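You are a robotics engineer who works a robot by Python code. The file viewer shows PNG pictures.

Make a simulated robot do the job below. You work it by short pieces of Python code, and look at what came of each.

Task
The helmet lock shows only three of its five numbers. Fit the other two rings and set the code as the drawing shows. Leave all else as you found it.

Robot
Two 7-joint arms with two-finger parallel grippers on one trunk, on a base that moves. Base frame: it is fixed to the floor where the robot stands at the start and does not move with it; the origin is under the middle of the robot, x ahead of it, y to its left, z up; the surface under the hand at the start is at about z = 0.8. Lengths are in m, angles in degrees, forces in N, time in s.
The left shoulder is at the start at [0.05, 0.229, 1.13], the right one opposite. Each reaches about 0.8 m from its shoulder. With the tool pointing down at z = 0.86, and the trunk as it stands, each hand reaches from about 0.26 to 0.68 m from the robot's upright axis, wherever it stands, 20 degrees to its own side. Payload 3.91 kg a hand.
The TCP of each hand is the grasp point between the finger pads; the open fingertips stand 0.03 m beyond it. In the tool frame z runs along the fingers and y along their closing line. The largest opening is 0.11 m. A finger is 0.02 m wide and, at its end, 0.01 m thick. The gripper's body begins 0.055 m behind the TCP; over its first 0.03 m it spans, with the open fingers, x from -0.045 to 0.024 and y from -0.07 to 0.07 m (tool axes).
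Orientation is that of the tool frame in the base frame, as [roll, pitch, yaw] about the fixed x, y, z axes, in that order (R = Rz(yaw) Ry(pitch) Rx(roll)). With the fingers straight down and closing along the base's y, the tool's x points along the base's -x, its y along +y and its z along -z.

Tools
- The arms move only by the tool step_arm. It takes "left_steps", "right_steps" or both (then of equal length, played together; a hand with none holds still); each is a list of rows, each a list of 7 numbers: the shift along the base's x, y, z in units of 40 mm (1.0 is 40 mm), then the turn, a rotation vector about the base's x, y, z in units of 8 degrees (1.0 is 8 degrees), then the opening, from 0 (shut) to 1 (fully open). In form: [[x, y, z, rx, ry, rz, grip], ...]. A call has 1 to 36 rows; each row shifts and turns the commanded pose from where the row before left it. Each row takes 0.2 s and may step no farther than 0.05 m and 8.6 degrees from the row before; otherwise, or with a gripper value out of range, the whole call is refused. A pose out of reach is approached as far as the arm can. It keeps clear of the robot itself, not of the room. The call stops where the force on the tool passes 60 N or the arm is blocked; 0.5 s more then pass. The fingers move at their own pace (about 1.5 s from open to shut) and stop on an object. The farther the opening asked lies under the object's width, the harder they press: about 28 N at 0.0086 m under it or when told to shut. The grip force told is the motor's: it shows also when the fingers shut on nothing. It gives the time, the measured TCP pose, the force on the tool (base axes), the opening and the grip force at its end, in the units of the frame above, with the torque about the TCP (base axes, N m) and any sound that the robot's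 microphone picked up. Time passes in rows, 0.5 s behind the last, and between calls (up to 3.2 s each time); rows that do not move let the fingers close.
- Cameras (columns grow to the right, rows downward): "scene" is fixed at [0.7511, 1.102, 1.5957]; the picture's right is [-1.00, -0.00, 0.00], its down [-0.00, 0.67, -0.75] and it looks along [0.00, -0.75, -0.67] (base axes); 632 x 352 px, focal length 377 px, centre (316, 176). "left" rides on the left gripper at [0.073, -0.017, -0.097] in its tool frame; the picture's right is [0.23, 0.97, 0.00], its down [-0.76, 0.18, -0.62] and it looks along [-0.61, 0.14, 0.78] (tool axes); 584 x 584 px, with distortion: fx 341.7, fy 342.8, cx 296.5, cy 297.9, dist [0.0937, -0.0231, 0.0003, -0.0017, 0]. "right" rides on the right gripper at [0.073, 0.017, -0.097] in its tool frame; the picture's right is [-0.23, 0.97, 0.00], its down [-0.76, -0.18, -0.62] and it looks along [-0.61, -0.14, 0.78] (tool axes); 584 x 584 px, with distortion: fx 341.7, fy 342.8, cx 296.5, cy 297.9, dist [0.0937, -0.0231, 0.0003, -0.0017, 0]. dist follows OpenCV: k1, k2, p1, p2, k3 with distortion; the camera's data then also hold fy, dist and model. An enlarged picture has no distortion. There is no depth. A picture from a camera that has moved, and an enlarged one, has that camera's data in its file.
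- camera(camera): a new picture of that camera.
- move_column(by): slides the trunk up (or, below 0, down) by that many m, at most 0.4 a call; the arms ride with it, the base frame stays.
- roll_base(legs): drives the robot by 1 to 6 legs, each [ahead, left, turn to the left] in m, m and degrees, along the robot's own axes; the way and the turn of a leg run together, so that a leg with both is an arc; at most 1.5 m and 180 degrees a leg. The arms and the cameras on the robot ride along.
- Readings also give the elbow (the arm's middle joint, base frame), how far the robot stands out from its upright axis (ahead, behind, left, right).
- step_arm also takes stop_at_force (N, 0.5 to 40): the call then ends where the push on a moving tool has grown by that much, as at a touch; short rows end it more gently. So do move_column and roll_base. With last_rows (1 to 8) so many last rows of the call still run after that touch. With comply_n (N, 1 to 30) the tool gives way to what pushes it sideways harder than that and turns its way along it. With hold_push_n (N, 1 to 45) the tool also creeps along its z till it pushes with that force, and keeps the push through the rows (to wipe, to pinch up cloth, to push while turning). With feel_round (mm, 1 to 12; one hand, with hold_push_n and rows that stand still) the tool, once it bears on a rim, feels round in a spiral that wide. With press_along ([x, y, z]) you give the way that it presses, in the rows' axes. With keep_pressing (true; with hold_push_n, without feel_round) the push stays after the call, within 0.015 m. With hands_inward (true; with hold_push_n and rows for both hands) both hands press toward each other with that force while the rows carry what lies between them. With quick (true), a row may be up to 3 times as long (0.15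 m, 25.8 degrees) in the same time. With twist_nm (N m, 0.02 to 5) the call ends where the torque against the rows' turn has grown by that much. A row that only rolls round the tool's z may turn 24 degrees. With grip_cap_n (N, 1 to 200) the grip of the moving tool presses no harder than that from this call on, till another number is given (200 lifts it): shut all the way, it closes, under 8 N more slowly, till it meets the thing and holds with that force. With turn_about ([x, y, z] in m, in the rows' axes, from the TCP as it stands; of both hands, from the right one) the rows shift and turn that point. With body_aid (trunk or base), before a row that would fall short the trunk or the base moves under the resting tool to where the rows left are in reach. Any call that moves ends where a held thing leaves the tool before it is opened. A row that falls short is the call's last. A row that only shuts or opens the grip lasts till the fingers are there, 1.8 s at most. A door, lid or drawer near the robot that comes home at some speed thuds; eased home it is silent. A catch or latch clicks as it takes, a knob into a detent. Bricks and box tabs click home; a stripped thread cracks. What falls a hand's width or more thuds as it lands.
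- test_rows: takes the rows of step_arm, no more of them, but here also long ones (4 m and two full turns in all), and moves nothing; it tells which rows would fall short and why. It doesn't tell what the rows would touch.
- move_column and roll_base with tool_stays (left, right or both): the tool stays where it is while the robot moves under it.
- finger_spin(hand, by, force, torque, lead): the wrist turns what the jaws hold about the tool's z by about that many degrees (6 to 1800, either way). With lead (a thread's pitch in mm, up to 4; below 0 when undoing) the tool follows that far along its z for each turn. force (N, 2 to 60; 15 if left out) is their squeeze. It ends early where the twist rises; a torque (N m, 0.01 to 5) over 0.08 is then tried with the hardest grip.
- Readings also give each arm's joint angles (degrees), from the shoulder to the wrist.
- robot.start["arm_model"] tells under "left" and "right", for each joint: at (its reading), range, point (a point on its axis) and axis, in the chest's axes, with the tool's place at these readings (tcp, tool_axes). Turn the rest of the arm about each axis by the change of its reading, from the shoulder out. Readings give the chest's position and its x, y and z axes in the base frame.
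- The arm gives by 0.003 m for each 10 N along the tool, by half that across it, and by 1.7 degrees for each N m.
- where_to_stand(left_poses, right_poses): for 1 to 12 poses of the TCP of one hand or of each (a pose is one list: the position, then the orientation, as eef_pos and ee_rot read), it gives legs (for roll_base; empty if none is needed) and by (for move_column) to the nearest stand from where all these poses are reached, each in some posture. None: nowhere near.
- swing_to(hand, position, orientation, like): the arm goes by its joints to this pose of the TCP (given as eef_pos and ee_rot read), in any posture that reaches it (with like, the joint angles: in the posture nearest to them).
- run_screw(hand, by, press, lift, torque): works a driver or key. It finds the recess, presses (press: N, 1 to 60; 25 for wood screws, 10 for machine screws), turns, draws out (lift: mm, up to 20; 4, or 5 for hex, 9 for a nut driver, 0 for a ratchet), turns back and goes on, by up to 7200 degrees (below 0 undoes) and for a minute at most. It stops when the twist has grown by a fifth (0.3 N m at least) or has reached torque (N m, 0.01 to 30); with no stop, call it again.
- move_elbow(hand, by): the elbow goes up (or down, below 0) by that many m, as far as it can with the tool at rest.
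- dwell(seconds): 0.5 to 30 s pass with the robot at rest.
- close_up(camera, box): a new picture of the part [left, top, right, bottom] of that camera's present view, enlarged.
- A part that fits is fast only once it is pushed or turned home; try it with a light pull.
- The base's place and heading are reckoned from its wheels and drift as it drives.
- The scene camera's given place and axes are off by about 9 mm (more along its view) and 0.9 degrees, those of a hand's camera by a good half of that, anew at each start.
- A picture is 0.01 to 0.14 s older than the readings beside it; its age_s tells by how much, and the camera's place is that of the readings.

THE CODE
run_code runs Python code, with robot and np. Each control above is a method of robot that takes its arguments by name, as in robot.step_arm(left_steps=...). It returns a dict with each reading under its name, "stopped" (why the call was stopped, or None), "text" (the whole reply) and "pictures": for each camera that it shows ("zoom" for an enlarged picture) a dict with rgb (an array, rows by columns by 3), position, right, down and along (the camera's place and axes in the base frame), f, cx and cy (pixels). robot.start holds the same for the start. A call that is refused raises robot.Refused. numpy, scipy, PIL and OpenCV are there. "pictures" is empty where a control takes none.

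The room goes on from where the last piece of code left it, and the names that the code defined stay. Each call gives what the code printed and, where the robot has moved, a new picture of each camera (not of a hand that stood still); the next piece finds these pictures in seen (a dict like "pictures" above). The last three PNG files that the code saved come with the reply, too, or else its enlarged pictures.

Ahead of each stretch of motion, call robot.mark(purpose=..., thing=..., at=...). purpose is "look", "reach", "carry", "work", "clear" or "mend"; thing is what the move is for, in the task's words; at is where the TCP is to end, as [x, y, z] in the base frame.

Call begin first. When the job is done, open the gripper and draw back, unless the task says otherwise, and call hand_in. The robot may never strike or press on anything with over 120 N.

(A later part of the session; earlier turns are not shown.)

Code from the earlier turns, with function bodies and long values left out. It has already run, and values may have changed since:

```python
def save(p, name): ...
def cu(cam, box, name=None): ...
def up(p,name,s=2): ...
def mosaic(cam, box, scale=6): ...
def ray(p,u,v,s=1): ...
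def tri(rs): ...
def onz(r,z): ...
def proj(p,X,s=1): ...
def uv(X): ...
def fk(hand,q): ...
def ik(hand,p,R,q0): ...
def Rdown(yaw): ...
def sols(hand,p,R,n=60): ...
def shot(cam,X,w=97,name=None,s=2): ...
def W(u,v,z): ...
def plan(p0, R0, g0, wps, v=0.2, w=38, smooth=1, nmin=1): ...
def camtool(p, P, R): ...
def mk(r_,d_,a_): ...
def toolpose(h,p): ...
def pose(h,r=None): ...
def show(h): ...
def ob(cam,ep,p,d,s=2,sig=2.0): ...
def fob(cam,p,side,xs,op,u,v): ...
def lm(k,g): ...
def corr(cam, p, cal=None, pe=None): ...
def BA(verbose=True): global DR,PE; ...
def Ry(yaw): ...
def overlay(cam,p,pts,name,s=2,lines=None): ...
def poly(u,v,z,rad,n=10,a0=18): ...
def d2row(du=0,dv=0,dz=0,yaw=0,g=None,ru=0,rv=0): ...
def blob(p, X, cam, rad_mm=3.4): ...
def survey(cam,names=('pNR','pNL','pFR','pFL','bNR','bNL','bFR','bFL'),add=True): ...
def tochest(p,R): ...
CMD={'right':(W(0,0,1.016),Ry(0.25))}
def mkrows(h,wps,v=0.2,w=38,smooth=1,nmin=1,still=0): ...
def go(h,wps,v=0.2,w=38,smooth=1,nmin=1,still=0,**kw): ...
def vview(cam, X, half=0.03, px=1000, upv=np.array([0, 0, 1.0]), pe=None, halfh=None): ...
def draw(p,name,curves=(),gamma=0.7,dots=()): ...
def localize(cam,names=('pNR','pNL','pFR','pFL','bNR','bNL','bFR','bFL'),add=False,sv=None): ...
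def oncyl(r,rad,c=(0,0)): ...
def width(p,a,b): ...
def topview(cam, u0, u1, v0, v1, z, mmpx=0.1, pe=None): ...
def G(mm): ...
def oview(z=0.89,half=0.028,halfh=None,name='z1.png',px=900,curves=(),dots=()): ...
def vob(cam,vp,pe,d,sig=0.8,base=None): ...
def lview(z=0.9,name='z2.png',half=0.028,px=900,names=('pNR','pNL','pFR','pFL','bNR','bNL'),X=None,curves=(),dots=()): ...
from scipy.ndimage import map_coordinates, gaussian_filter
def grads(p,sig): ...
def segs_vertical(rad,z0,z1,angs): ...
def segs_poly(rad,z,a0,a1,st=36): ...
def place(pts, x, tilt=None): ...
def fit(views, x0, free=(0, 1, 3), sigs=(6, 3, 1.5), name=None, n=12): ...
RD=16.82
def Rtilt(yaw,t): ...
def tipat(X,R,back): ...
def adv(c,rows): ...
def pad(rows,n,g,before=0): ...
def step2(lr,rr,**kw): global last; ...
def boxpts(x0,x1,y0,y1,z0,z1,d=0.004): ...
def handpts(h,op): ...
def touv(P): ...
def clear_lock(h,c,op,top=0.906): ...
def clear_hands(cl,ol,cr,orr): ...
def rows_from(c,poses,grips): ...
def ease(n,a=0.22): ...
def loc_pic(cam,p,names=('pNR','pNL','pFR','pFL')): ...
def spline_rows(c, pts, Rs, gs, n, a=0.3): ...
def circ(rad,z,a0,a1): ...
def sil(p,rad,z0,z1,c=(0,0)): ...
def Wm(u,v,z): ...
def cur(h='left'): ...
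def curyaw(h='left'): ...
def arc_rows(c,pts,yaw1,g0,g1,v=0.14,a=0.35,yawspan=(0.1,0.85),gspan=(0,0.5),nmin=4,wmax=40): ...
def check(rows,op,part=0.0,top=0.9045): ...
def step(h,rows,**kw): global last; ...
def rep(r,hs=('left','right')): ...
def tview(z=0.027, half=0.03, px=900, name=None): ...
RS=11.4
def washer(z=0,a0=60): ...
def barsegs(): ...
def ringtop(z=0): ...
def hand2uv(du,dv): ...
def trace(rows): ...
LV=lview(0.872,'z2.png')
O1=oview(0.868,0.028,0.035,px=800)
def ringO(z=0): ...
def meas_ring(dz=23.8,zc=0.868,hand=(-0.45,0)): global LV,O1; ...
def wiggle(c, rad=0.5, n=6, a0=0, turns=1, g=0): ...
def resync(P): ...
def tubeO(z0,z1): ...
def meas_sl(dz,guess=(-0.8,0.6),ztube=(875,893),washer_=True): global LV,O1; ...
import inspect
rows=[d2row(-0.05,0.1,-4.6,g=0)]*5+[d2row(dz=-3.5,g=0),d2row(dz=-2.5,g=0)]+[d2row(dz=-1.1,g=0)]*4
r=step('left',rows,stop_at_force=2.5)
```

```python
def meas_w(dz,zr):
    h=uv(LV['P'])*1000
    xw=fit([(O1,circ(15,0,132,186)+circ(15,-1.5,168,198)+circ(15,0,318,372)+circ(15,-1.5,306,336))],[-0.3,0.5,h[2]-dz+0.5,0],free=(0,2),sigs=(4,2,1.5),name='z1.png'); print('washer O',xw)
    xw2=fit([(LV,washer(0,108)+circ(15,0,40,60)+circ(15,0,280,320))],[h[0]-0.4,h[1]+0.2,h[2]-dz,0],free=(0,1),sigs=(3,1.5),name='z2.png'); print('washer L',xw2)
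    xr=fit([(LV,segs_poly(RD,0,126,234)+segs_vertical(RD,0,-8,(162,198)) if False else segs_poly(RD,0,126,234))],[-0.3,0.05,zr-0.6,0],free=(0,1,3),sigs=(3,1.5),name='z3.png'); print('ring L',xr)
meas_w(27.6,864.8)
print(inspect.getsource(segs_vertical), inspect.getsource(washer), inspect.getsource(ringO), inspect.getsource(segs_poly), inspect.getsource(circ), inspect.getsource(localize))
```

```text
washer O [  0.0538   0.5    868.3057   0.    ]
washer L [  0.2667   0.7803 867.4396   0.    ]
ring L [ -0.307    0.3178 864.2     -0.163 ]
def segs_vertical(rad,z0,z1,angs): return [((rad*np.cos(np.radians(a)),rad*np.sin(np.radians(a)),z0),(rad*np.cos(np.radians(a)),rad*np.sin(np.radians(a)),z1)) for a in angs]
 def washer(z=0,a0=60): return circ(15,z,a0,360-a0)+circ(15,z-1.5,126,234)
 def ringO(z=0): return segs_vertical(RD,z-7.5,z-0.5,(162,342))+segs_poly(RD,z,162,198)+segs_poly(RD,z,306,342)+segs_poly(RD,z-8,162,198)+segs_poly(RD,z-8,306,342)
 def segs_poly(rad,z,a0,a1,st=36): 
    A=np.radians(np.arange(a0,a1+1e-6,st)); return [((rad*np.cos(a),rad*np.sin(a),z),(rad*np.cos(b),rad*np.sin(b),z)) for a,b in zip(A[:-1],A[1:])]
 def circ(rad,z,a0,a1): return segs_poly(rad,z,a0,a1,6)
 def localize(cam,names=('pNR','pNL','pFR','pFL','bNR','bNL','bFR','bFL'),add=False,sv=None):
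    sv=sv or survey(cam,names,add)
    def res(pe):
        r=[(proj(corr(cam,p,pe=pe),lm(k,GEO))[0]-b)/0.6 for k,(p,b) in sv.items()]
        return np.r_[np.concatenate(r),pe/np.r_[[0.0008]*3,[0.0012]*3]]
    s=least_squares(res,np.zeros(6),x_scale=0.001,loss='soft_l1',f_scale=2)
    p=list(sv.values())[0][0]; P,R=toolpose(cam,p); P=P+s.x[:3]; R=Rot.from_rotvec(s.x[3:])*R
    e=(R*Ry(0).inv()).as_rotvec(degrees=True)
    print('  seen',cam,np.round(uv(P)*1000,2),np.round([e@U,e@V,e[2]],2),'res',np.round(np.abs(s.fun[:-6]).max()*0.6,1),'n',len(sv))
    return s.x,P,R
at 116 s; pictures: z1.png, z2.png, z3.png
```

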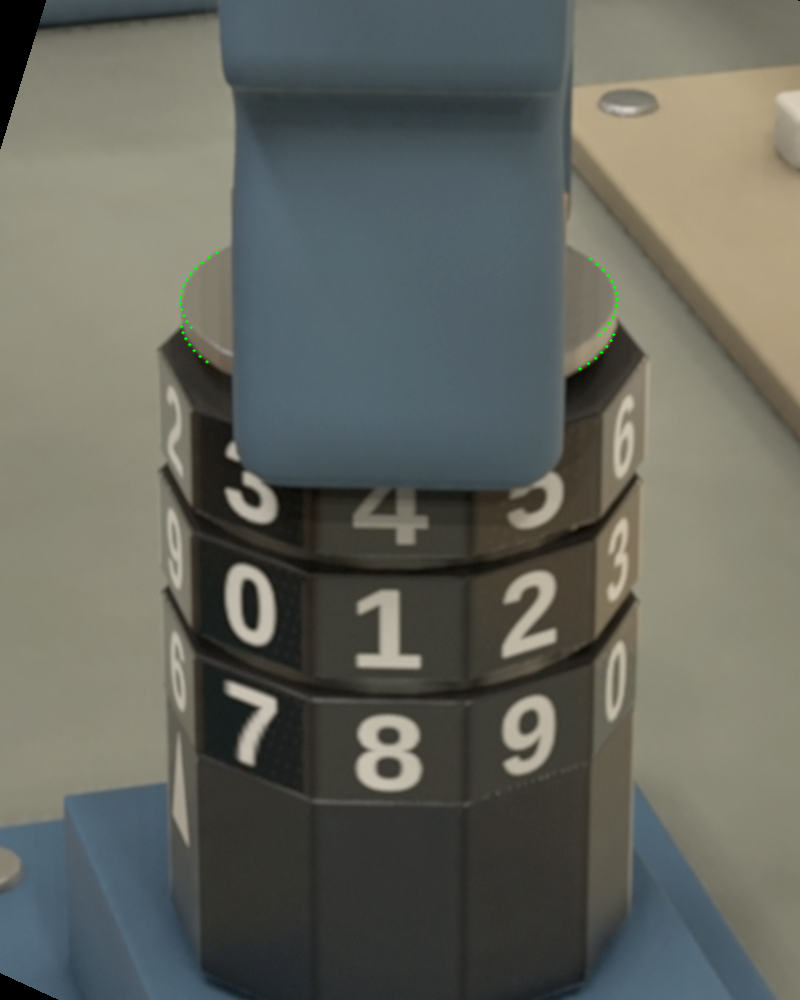

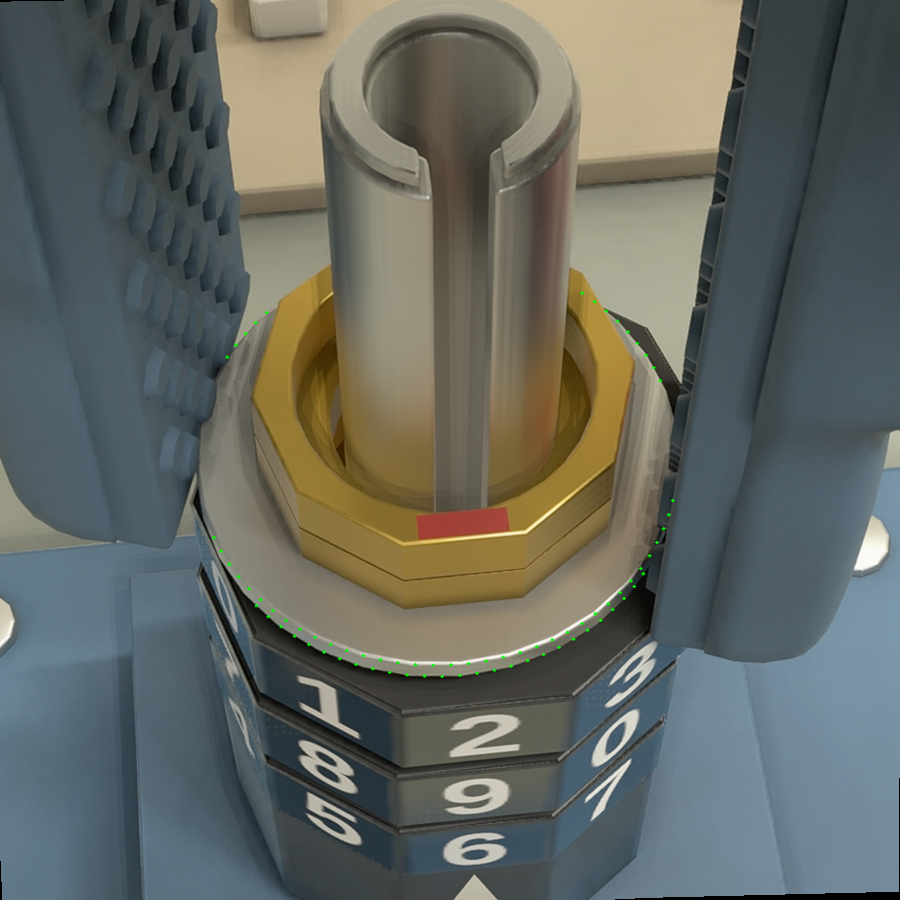

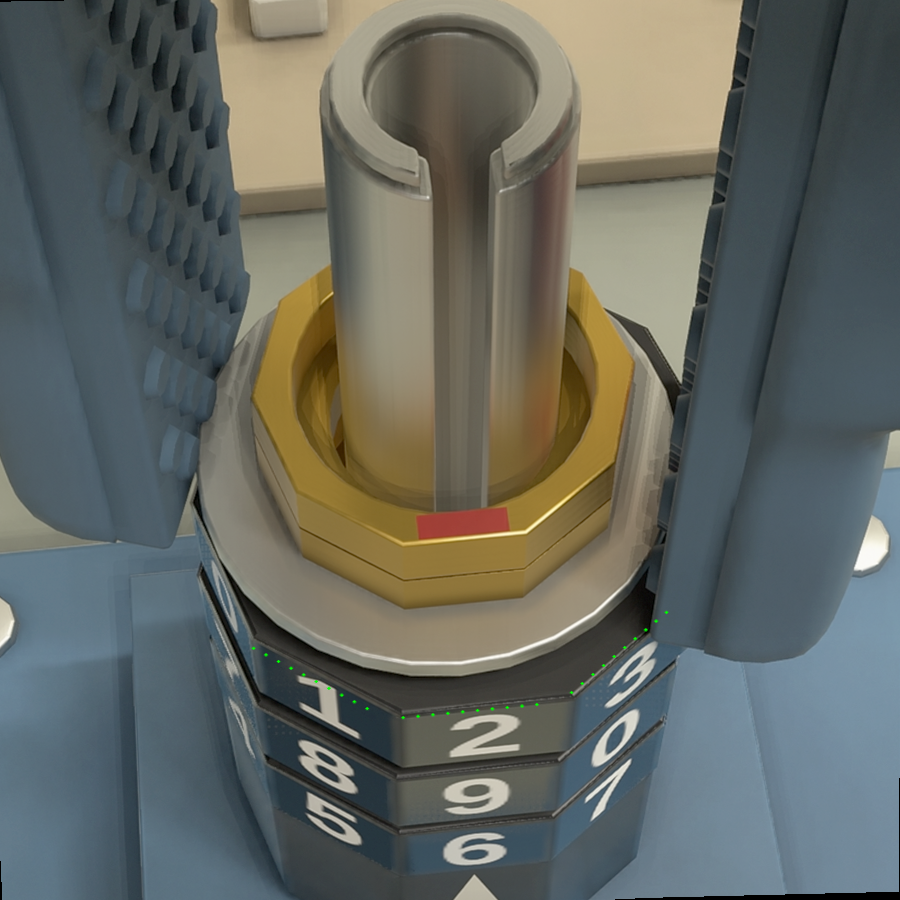

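```python
r=step('left',[d2row(-0.55,-0.5,-0.5,g=0),d2row(g=0),d2row(g=G(31)),d2row(g=G(36)),d2row(g=G(43))])
LV=lview(0.868,'z2.png'); O1=oview(0.86,0.028,0.035,px=800)
```

```text
t=117.3 left uvz [ -0.1  -1.6 893.8] rot [  0.2   0.1 -18. ] F [-0.   0.6 -0.2] M [-0.    0.02  0.04] open 0.0435 gf 0.1
  cmd [ -1.45   0.1  895.32] [  0.   0. -18.]
  pNR [-1.7  6.5] 1.04;  pNL [-2.3  7.1] 1.05;  pFL [-2.   6.4] 0.97;  bNR [-2.   4.3] 1.02;
  seen left [ -0.1   -0.36 894.92] [  0.23  -0.08 -18.09] res 0.3 n 4
  pNR [-4.8 -3.4] 1.12;  pNL [-5.  -2.7] 1.15;  pFR [-2.9 -2.7] 1.0;  bNR [ 1.3 -1.9] 0.93;
  seen right [   3.15 -211.77  946.01] [ 13.27 -25.86  52.47] res 0.8 n 4
at 117 s; pictures: scene, left, z2.png, z1.png
```

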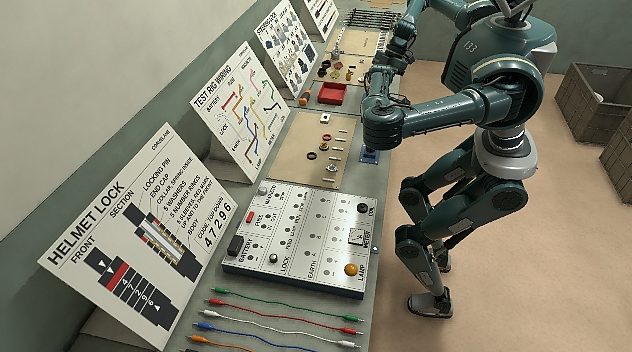

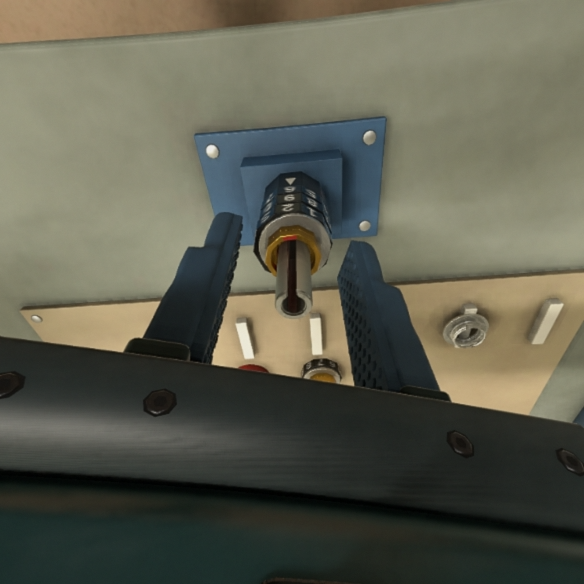

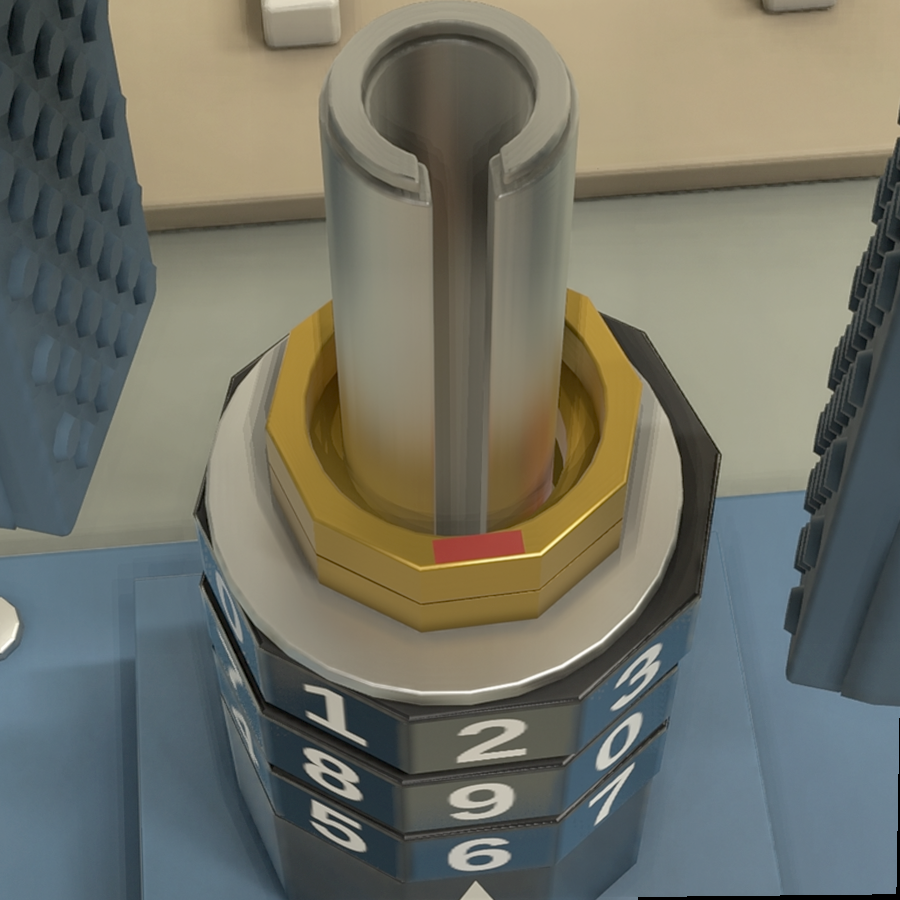

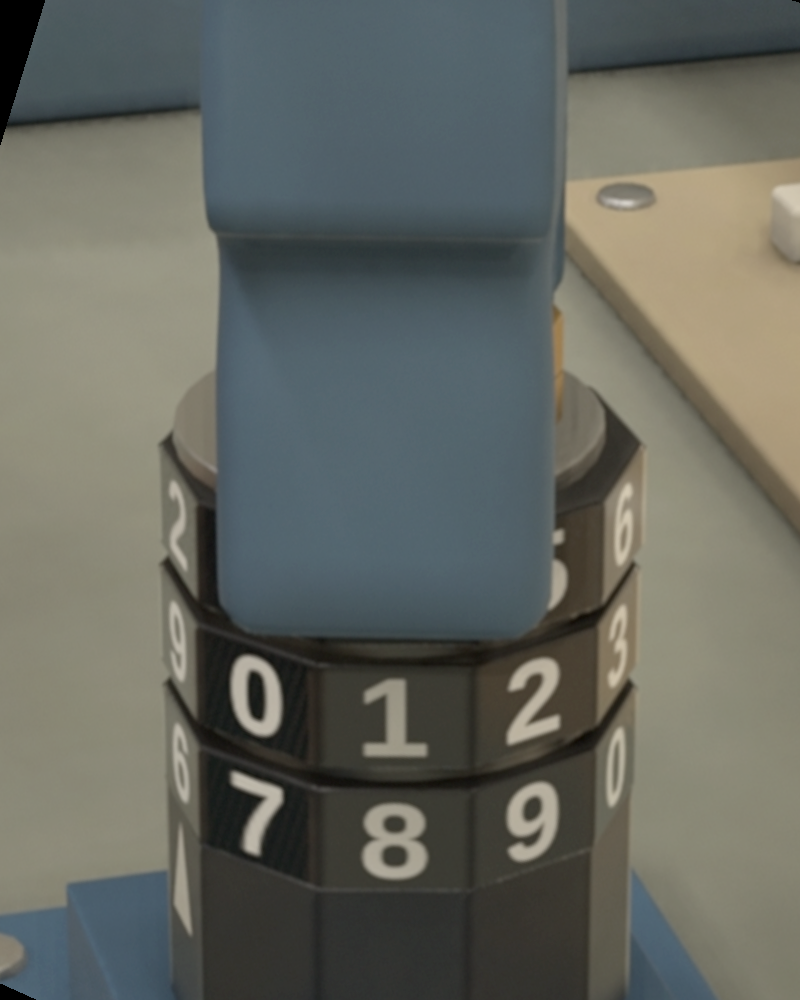

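```python
S2x=fit([(LV,segs_poly(RS,0,54,306)+segs_poly(RS,-8,126,234))],[-0.3,-0.3,873.8,2],free=(0,1,3),name='z2.png',sigs=(4,2,1.5)); print('S2',S2x)
W3x=fit([(LV,washer(0,60))],[-0.8,0.3,865.8,0],free=(0,1),sigs=(4,2,1.5),name='z3.png'); print('W3',W3x)
R3x=fit([(LV,segs_poly(RD,0,54,306))],[-0.3,0.05,864.2,0],free=(0,1,3),sigs=(3,1.5),name='z1.png'); print('R3',R3x)
rows=arc_rows(CMD['left'],[(-1.45,0.1,945),(20,1,950),(150,8,900),(155,8,856)],-18,G(43),G(44))
check(rows,0.043); trace(rows)
```

```text
S2 [ -0.443   -0.2687 873.8      2.4138]
W3 [ -0.6977   0.451  865.8      0.    ]
R3 [ -0.5683  -0.3876 864.2     -6.858 ]
clear lock,stand,bench,panel,hands,part [  4.4  49.5  21.  141.8  95.6   9.3] rows 13
[[-1, 0, 898], [-1, 0, 908], [-1, 0, 924], [4, 0, 945], [31, 2, 944], [58, 3, 935], [85, 5, 925], [112, 6, 914], [136, 7, 899], [152, 8, 884], [154, 8, 869], [155, 8, 859], [155, 8, 856]]
at 117 s; pictures: scene, z2.png, z3.png, z1.png
```

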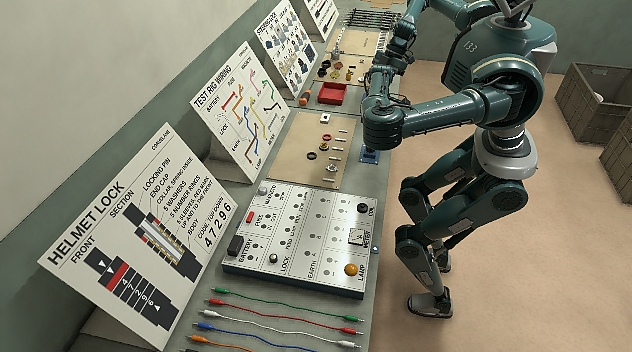

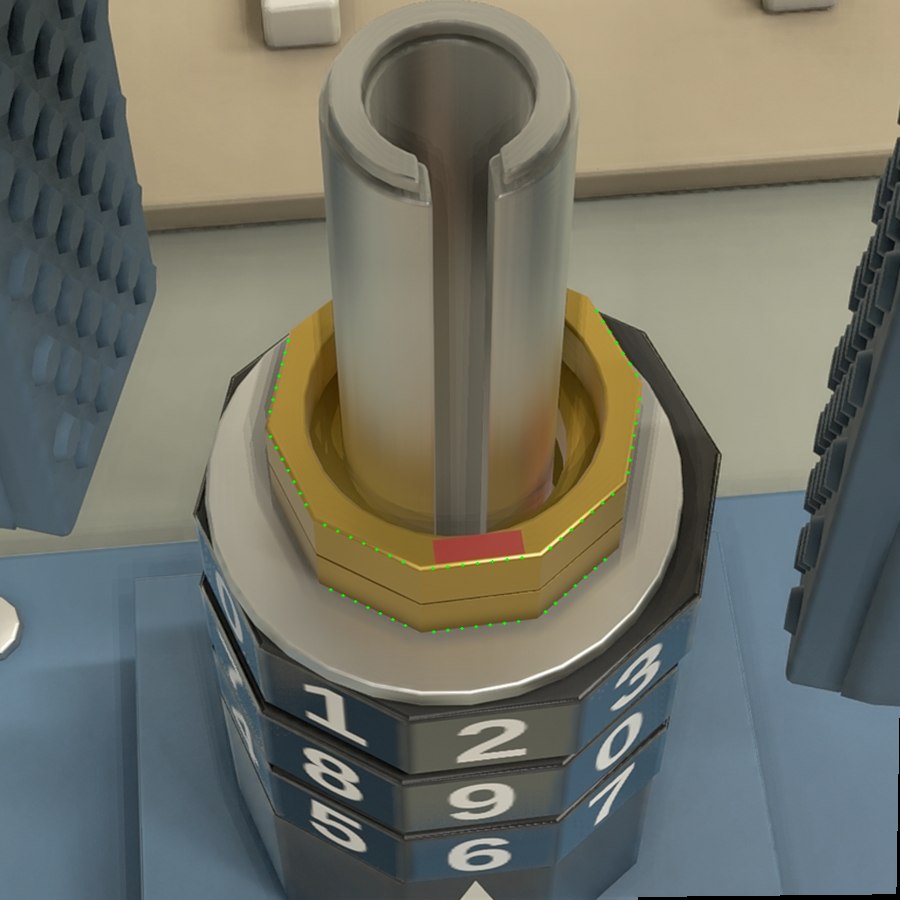

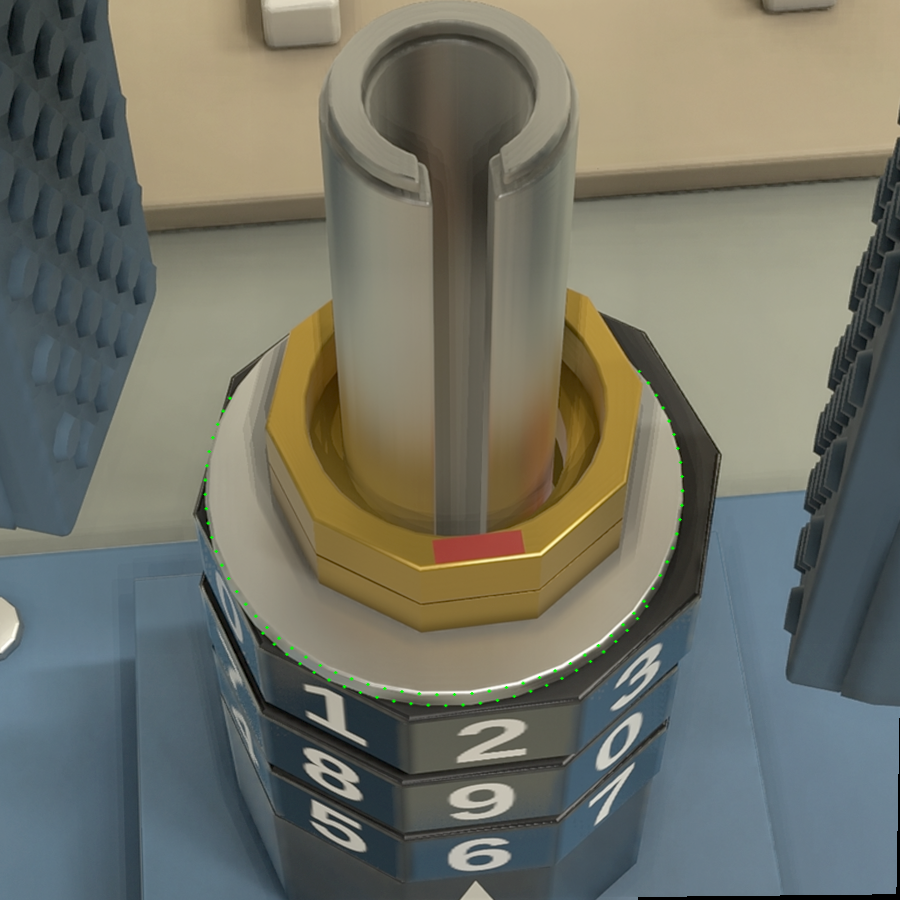

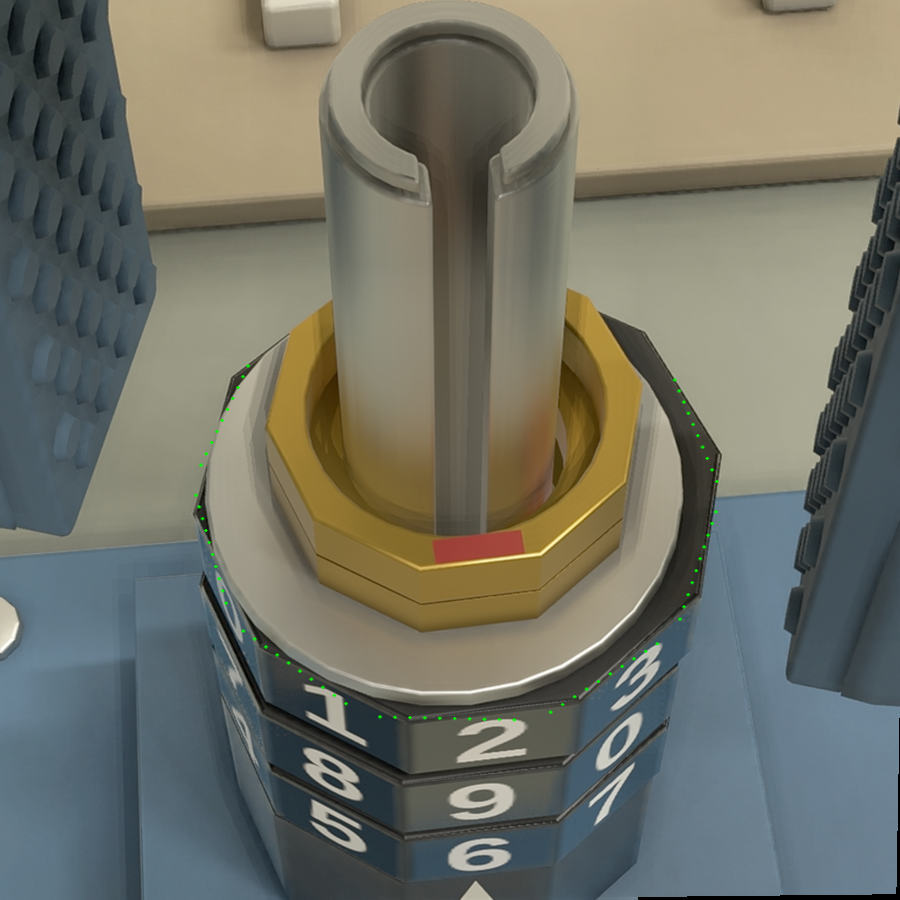

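```python
robot.mark(purpose='reach',thing='ring 2 with washer and sleeve 1',at=list(Wm(155,8,837)))
rows=arc_rows(CMD['left'],[(-1.45,0.1,945),(20,1,950),(150,8,900),(155,8,848)],-18,G(43),G(44))
r=step('left',rows)
T=tview(0.036,name='z2.png')
z0=900-(848-837.06)-31.9   # ring bottom in the hand's frame
xr=fit([(T,segs_poly(RD,8,54,306)+segs_poly(RD,0,126,234)+segs_vertical(RD,0.5,7.5,(126,162,198,234)))],[-0.4,0,z0,0],free=(0,1,2,3),name='z2.png',sigs=(5,3,1.5)); print('ring',xr)
xs=fit([(T,segs_poly(RS,17.5,-18,342))],[xr[0],xr[1],xr[2],0],free=(0,1,3),name='z3.png',sigs=(5,3,1.5)); print('sleeve',xs)
```

```text
t=120.6 left uvz [157.4   6.8 846.6] rot [  0.2   0.2 -18. ] F [0.9 0.7 0.3] M [-0.01 -0.03 -0.01] open 0.0435 gf 0.1
  cmd [155.   8. 848.] [  0.  -0. -18.]
ring [  0.8887   1.1503 855.384   -3.5862]
sleeve [  1.0125  -0.3966 855.384    0.2008]
at 121 s; pictures: scene, left, z2.png, z3.png
```

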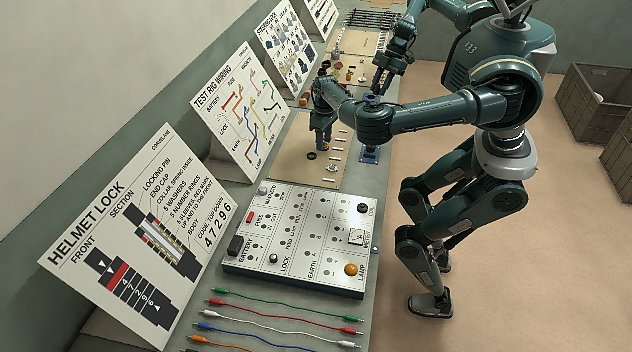

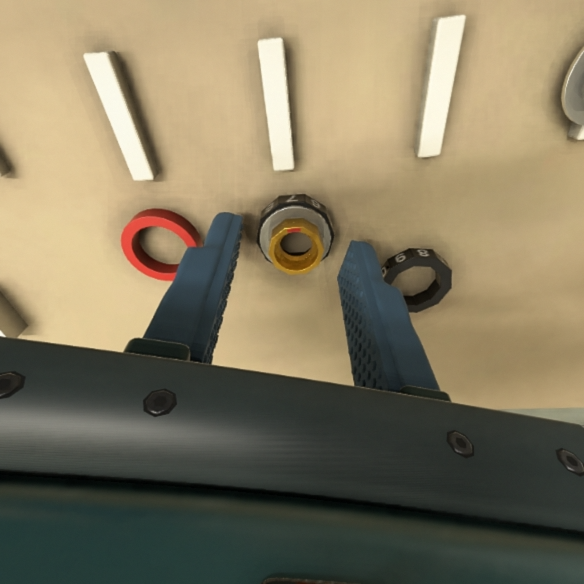

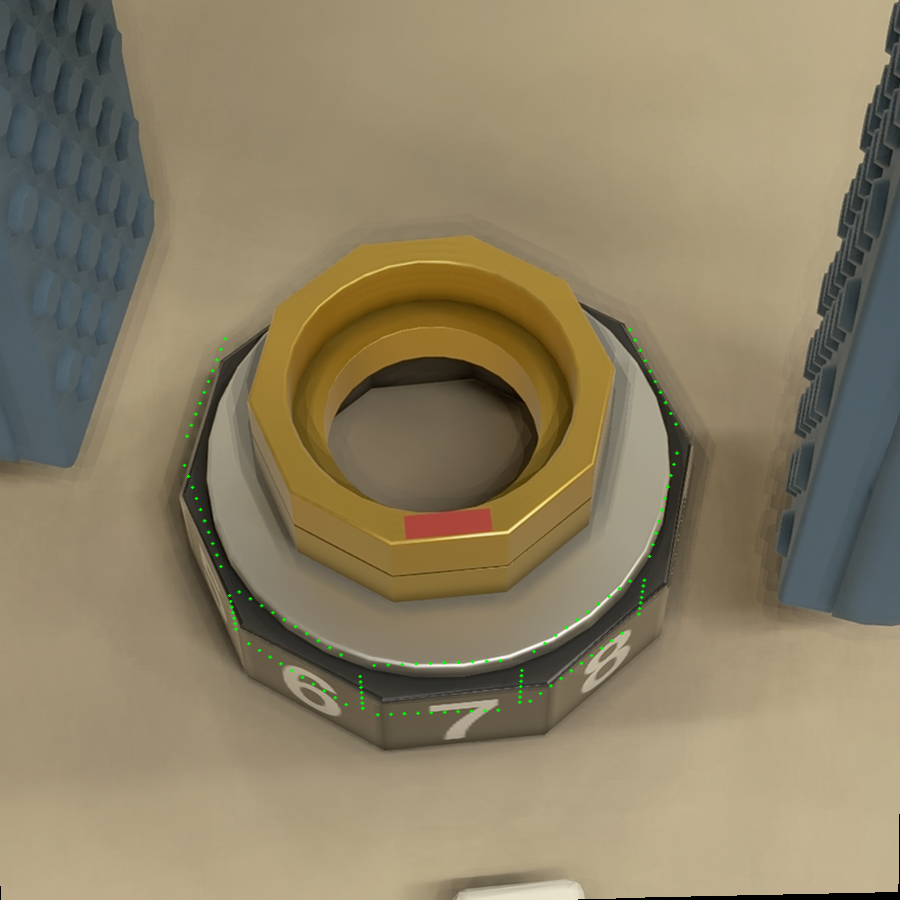

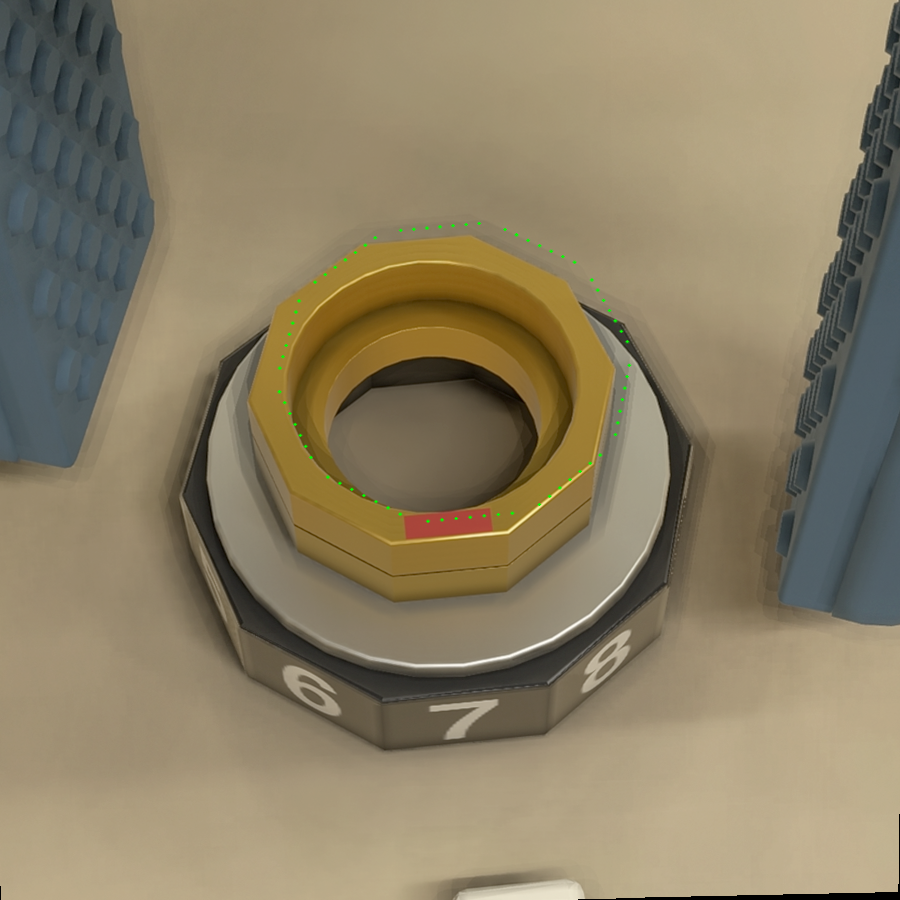

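```python
def score(views,x,sg=1.5):
    c=0;n=0
    for v_ in views:
        S=np.array(v_[1],float); p=v_[0]
        key='_g%s'%sg
        if key not in p: p[key]=grads(p,sg)
        gx,gy=p[key]
        L_=np.linalg.norm(S[:,1]-S[:,0],axis=1); A=[];B=[]
        for s,l in zip(S,L_):
            m=max(1,int(l/0.5)); t=(np.arange(m)+0.5)/m
            a=s[0]+np.outer(t,s[1]-s[0]); A.append(a); B.append(a+(s[1]-s[0])/l*0.1)
        A=np.vstack(A);B=np.vstack(B)
        a=proj(p,place(A,x)); b=proj(p,place(B,x)); t=b-a; t/=np.linalg.norm(t,axis=1)[:,None]+1e-9
        g=np.array([map_coordinates(gx[k],a.T[::-1],order=1)*t[:,1]-map_coordinates(gy[k],a.T[::-1],order=1)*t[:,0] for k in range(3)])
        c+=np.sqrt(np.sqrt((g*g).sum(0)+1e-9)*sg).sum(); n+=len(A)
    return c/n
def fitg(views,x0,free=(0,1,3),span=2.0,stp=0.25,name=None,sigs=(3,1.5),yaws=(0,)):
    best=[]
    for du in np.arange(-span,span+1e-6,stp):
        for dv in np.arange(-span,span+1e-6,stp):
            for y in yaws:
                x=np.array(x0,float); x[0]+=du; x[1]+=dv; x[3]+=y; best.append((score(views,x,2.5),tuple(x)))
    best.sort(reverse=True)
    x=fit(views,best[0][1],free=free,sigs=sigs,name=name); print('   score',round(score(views,x),2)); return x
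STACK=segs_poly(RD,8,54,306)+segs_poly(RD,0,126,234)+segs_vertical(RD,0.5,7.5,(126,162,198,234))+segs_poly(RS,17.5,-18,342)
xr=fitg([(T,STACK)],[-0.4,0.8,z0,0],free=(0,1,2,3),name='z2.png'); print('stack',xr,z0)
xs=fit([(T,segs_poly(RS,17.5,-18,342))],xr,free=(0,1,3),name='z3.png',sigs=(3,1.5)); print('sleeve',xs)
xr2=fit([(T,STACK[:-10])],xr,free=(0,1,3),sigs=(3,1.5)); print('ring',xr2)
```

```text
score 0.19
stack [ -1.0272   1.346  857.1126   0.4284] 857.16
sleeve [ -1.0399   1.3215 857.1126  -0.0484]
ring [ -0.2387   1.5585 857.1126   0.9332]
at 121 s; pictures: z2.png, z3.png
```

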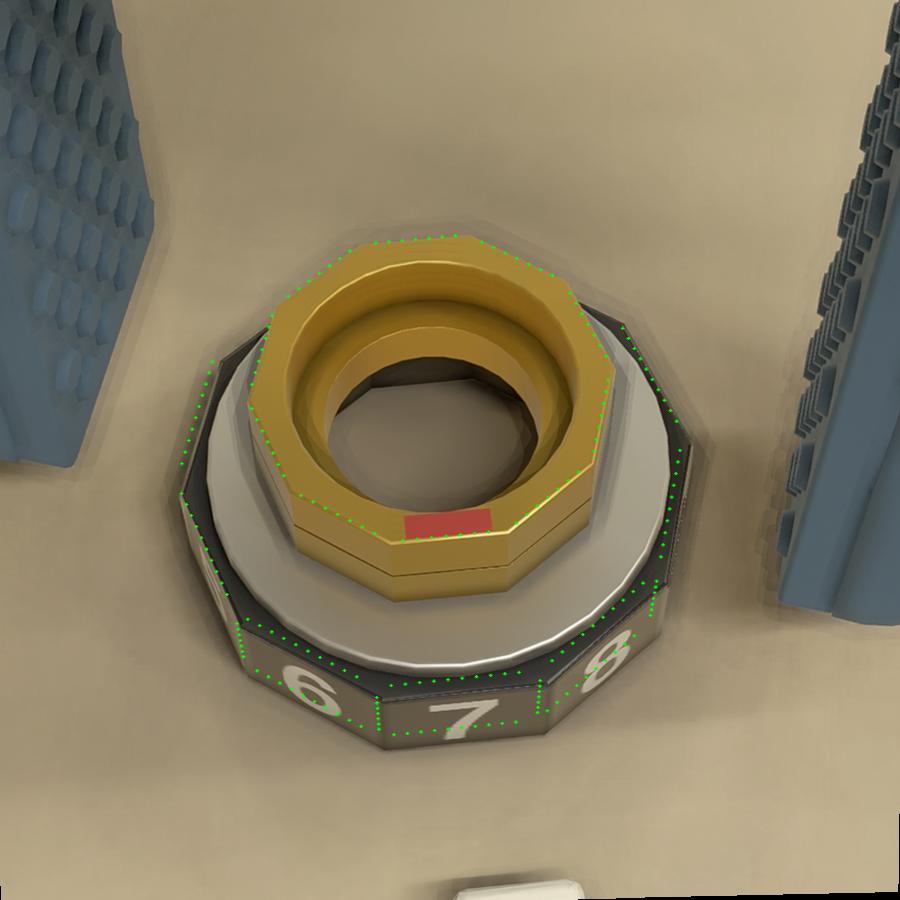

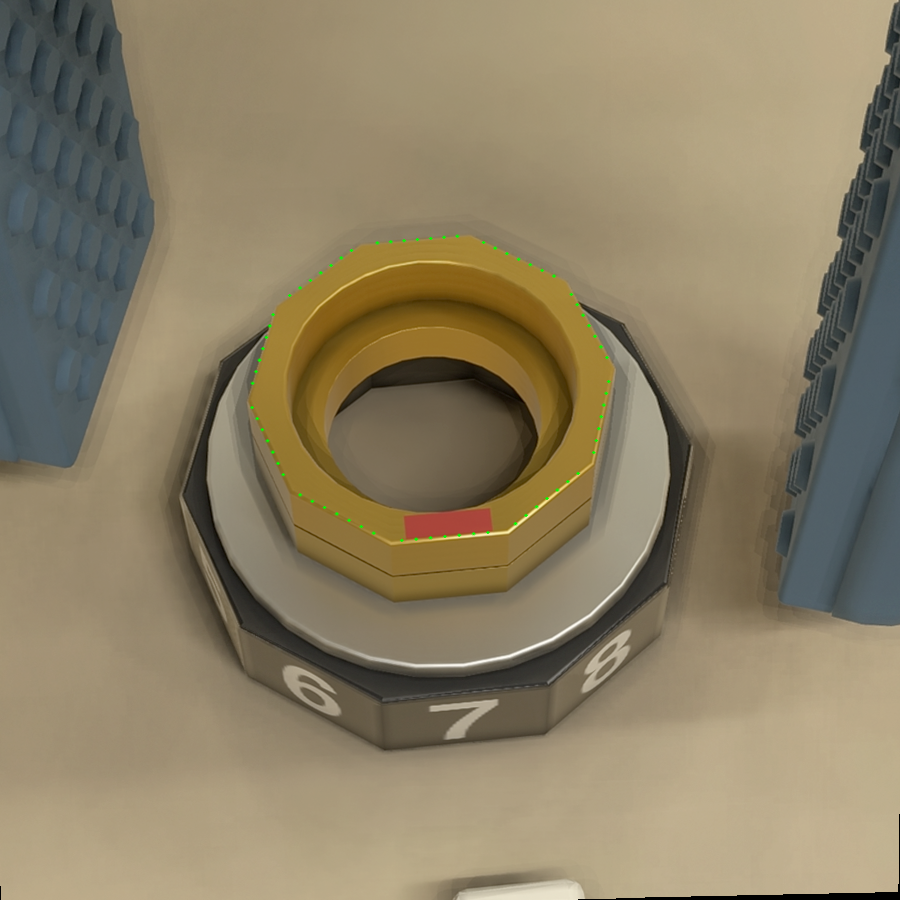

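```python
RG=segs_poly(RD,8,54,306)+segs_poly(RD,0,126,234)+segs_vertical(RD,0.5,7.5,(126,162,198,234))
xr2=fit([(T,RG)],[-2,0.9,857.1,0.3],free=(0,1,2,3),sigs=(2,1.2),name='z2.png'); print('ring',xr2,score([(T,RG)],xr2))
xr3=fit([(T,RG)],[-2,0.9,857.1,0.3],free=(0,1,3),sigs=(2,1.2)); print('ring',xr3,score([(T,RG)],xr3))
SG=segs_poly(RS,17.5,-18,342)+segs_poly(RS,9.5,126,234)
xs=fit([(T,SG)],[-1.04,1.32,857.1,0],free=(0,1,2,3),name='z3.png',sigs=(2,1.2)); print('sleeve',xs)
xw=fit([(T,washer(9.5,60))],[-1.5,1.1,857.1,0],free=(0,1),name='z1.png',sigs=(2,1.2)); print('washer',xw)
```

```text
ring [ -2.2592   0.9758 857.348    0.9827] 0.2567174547341823
ring [ -2.1591   0.96   857.1      0.9545] 0.25311547152962477
sleeve [ -0.8709   1.2633 856.8205  -0.0584]
washer [ -1.8963   0.9771 857.1      0.    ]
at 121 s; pictures: z2.png, z3.png, z1.png
```

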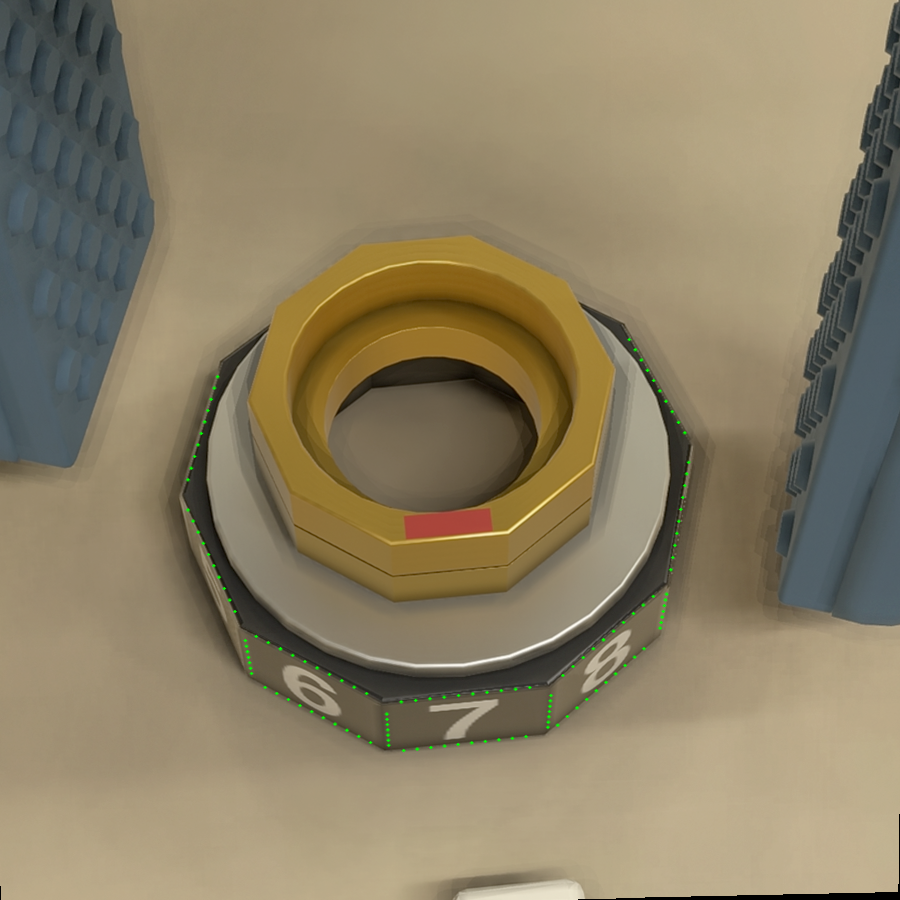

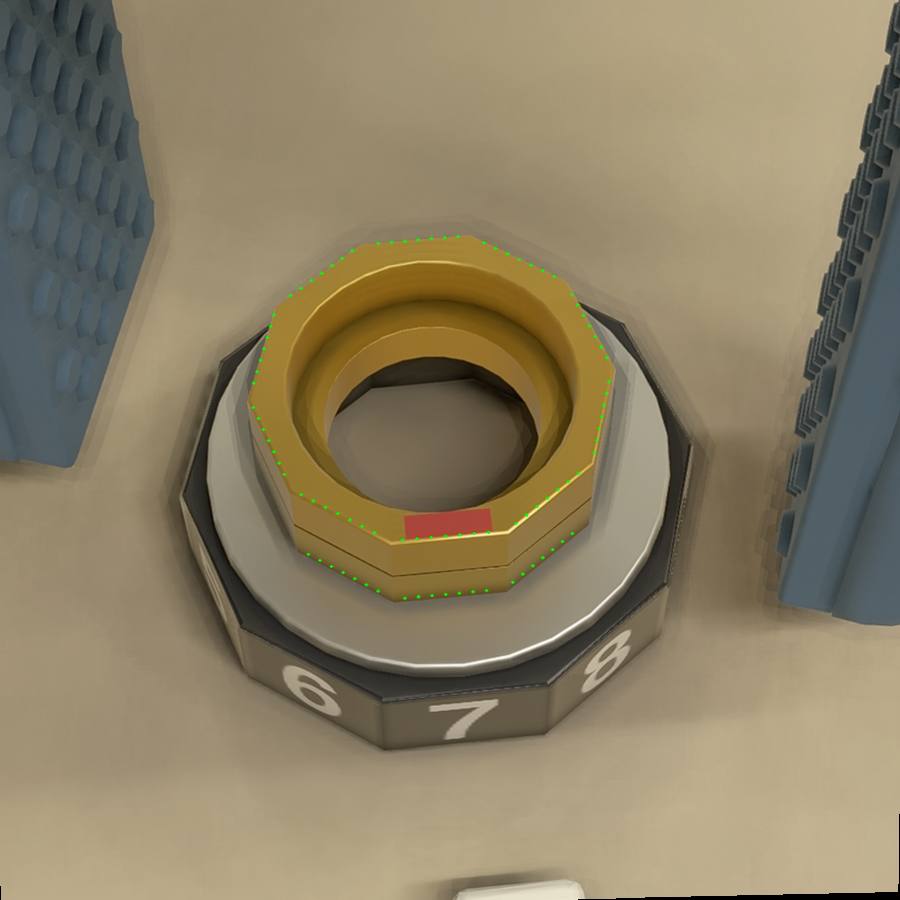

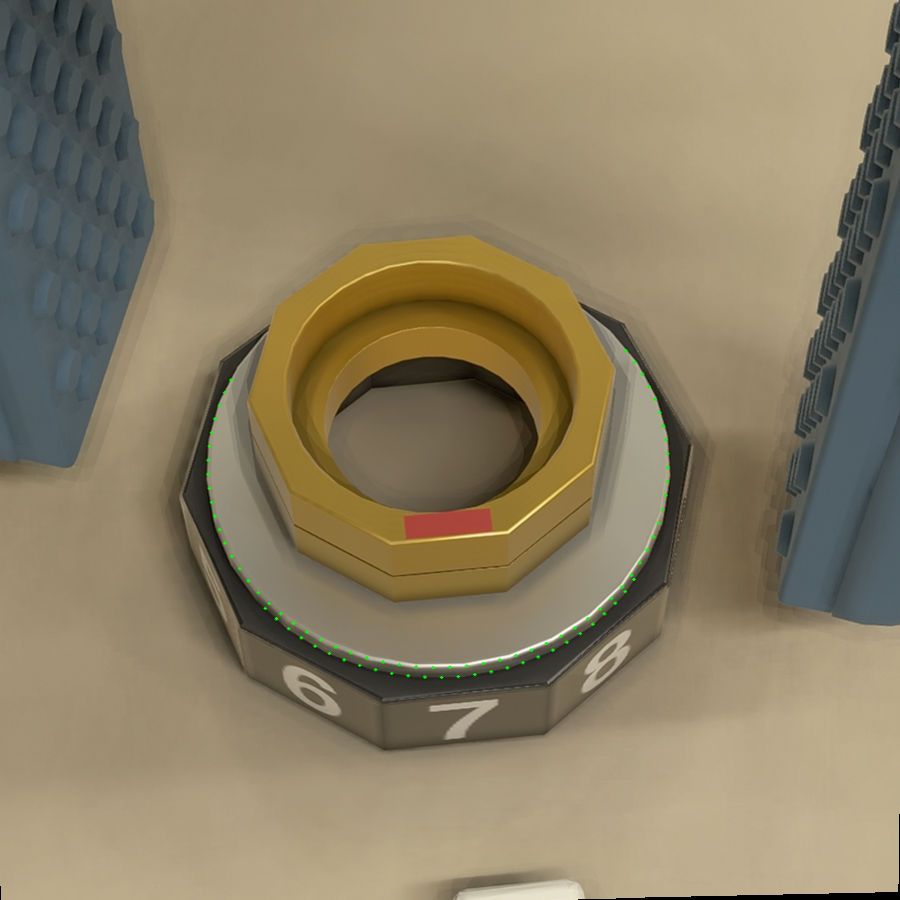

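```python
rows=[d2row(-0.8,0.45,-4.5,0.45,g=G(43)),d2row(-0.7,0.4,-4.5,0.45,g=G(40)),d2row(dz=-2.0,g=G(37)),d2row(g=G(35))]+[d2row(g=0)]*4
r=step('left',rows,grip_cap_n=18)
T=tview(0.027,name='z2.png')
xr2=fitg([(T,RG)],[-0.5,0,868.1,0],free=(0,1,2,3),span=1.2,sigs=(2,1.2),name='z2.png'); print('ring',xr2)
xs=fitg([(T,SG)],[xr2[0]+1.1,xr2[1]+0.3,xr2[2],-1],free=(0,1,3),span=1,name='z3.png',sigs=(2,1.2)); print('sleeve',xs)
```

```text
t=122.8 left uvz [154.6   8.1 837.1] rot [  0.1  -0.  -17.1] F [ 0.6  0.6 -0.1] M [ 0.01 -0.04 -0.03] open 0.0316 gf 15.9
  cmd [153.5    8.85 837.  ] [  0.    0.  -17.1]
   score 0.24
ring [ -0.2509   0.0105 867.5446  -0.0636]
   score 0.25
sleeve [  0.6578   0.2758 867.5446  -0.6502]
at 123 s; pictures: scene, left, z2.png, z3.png
```

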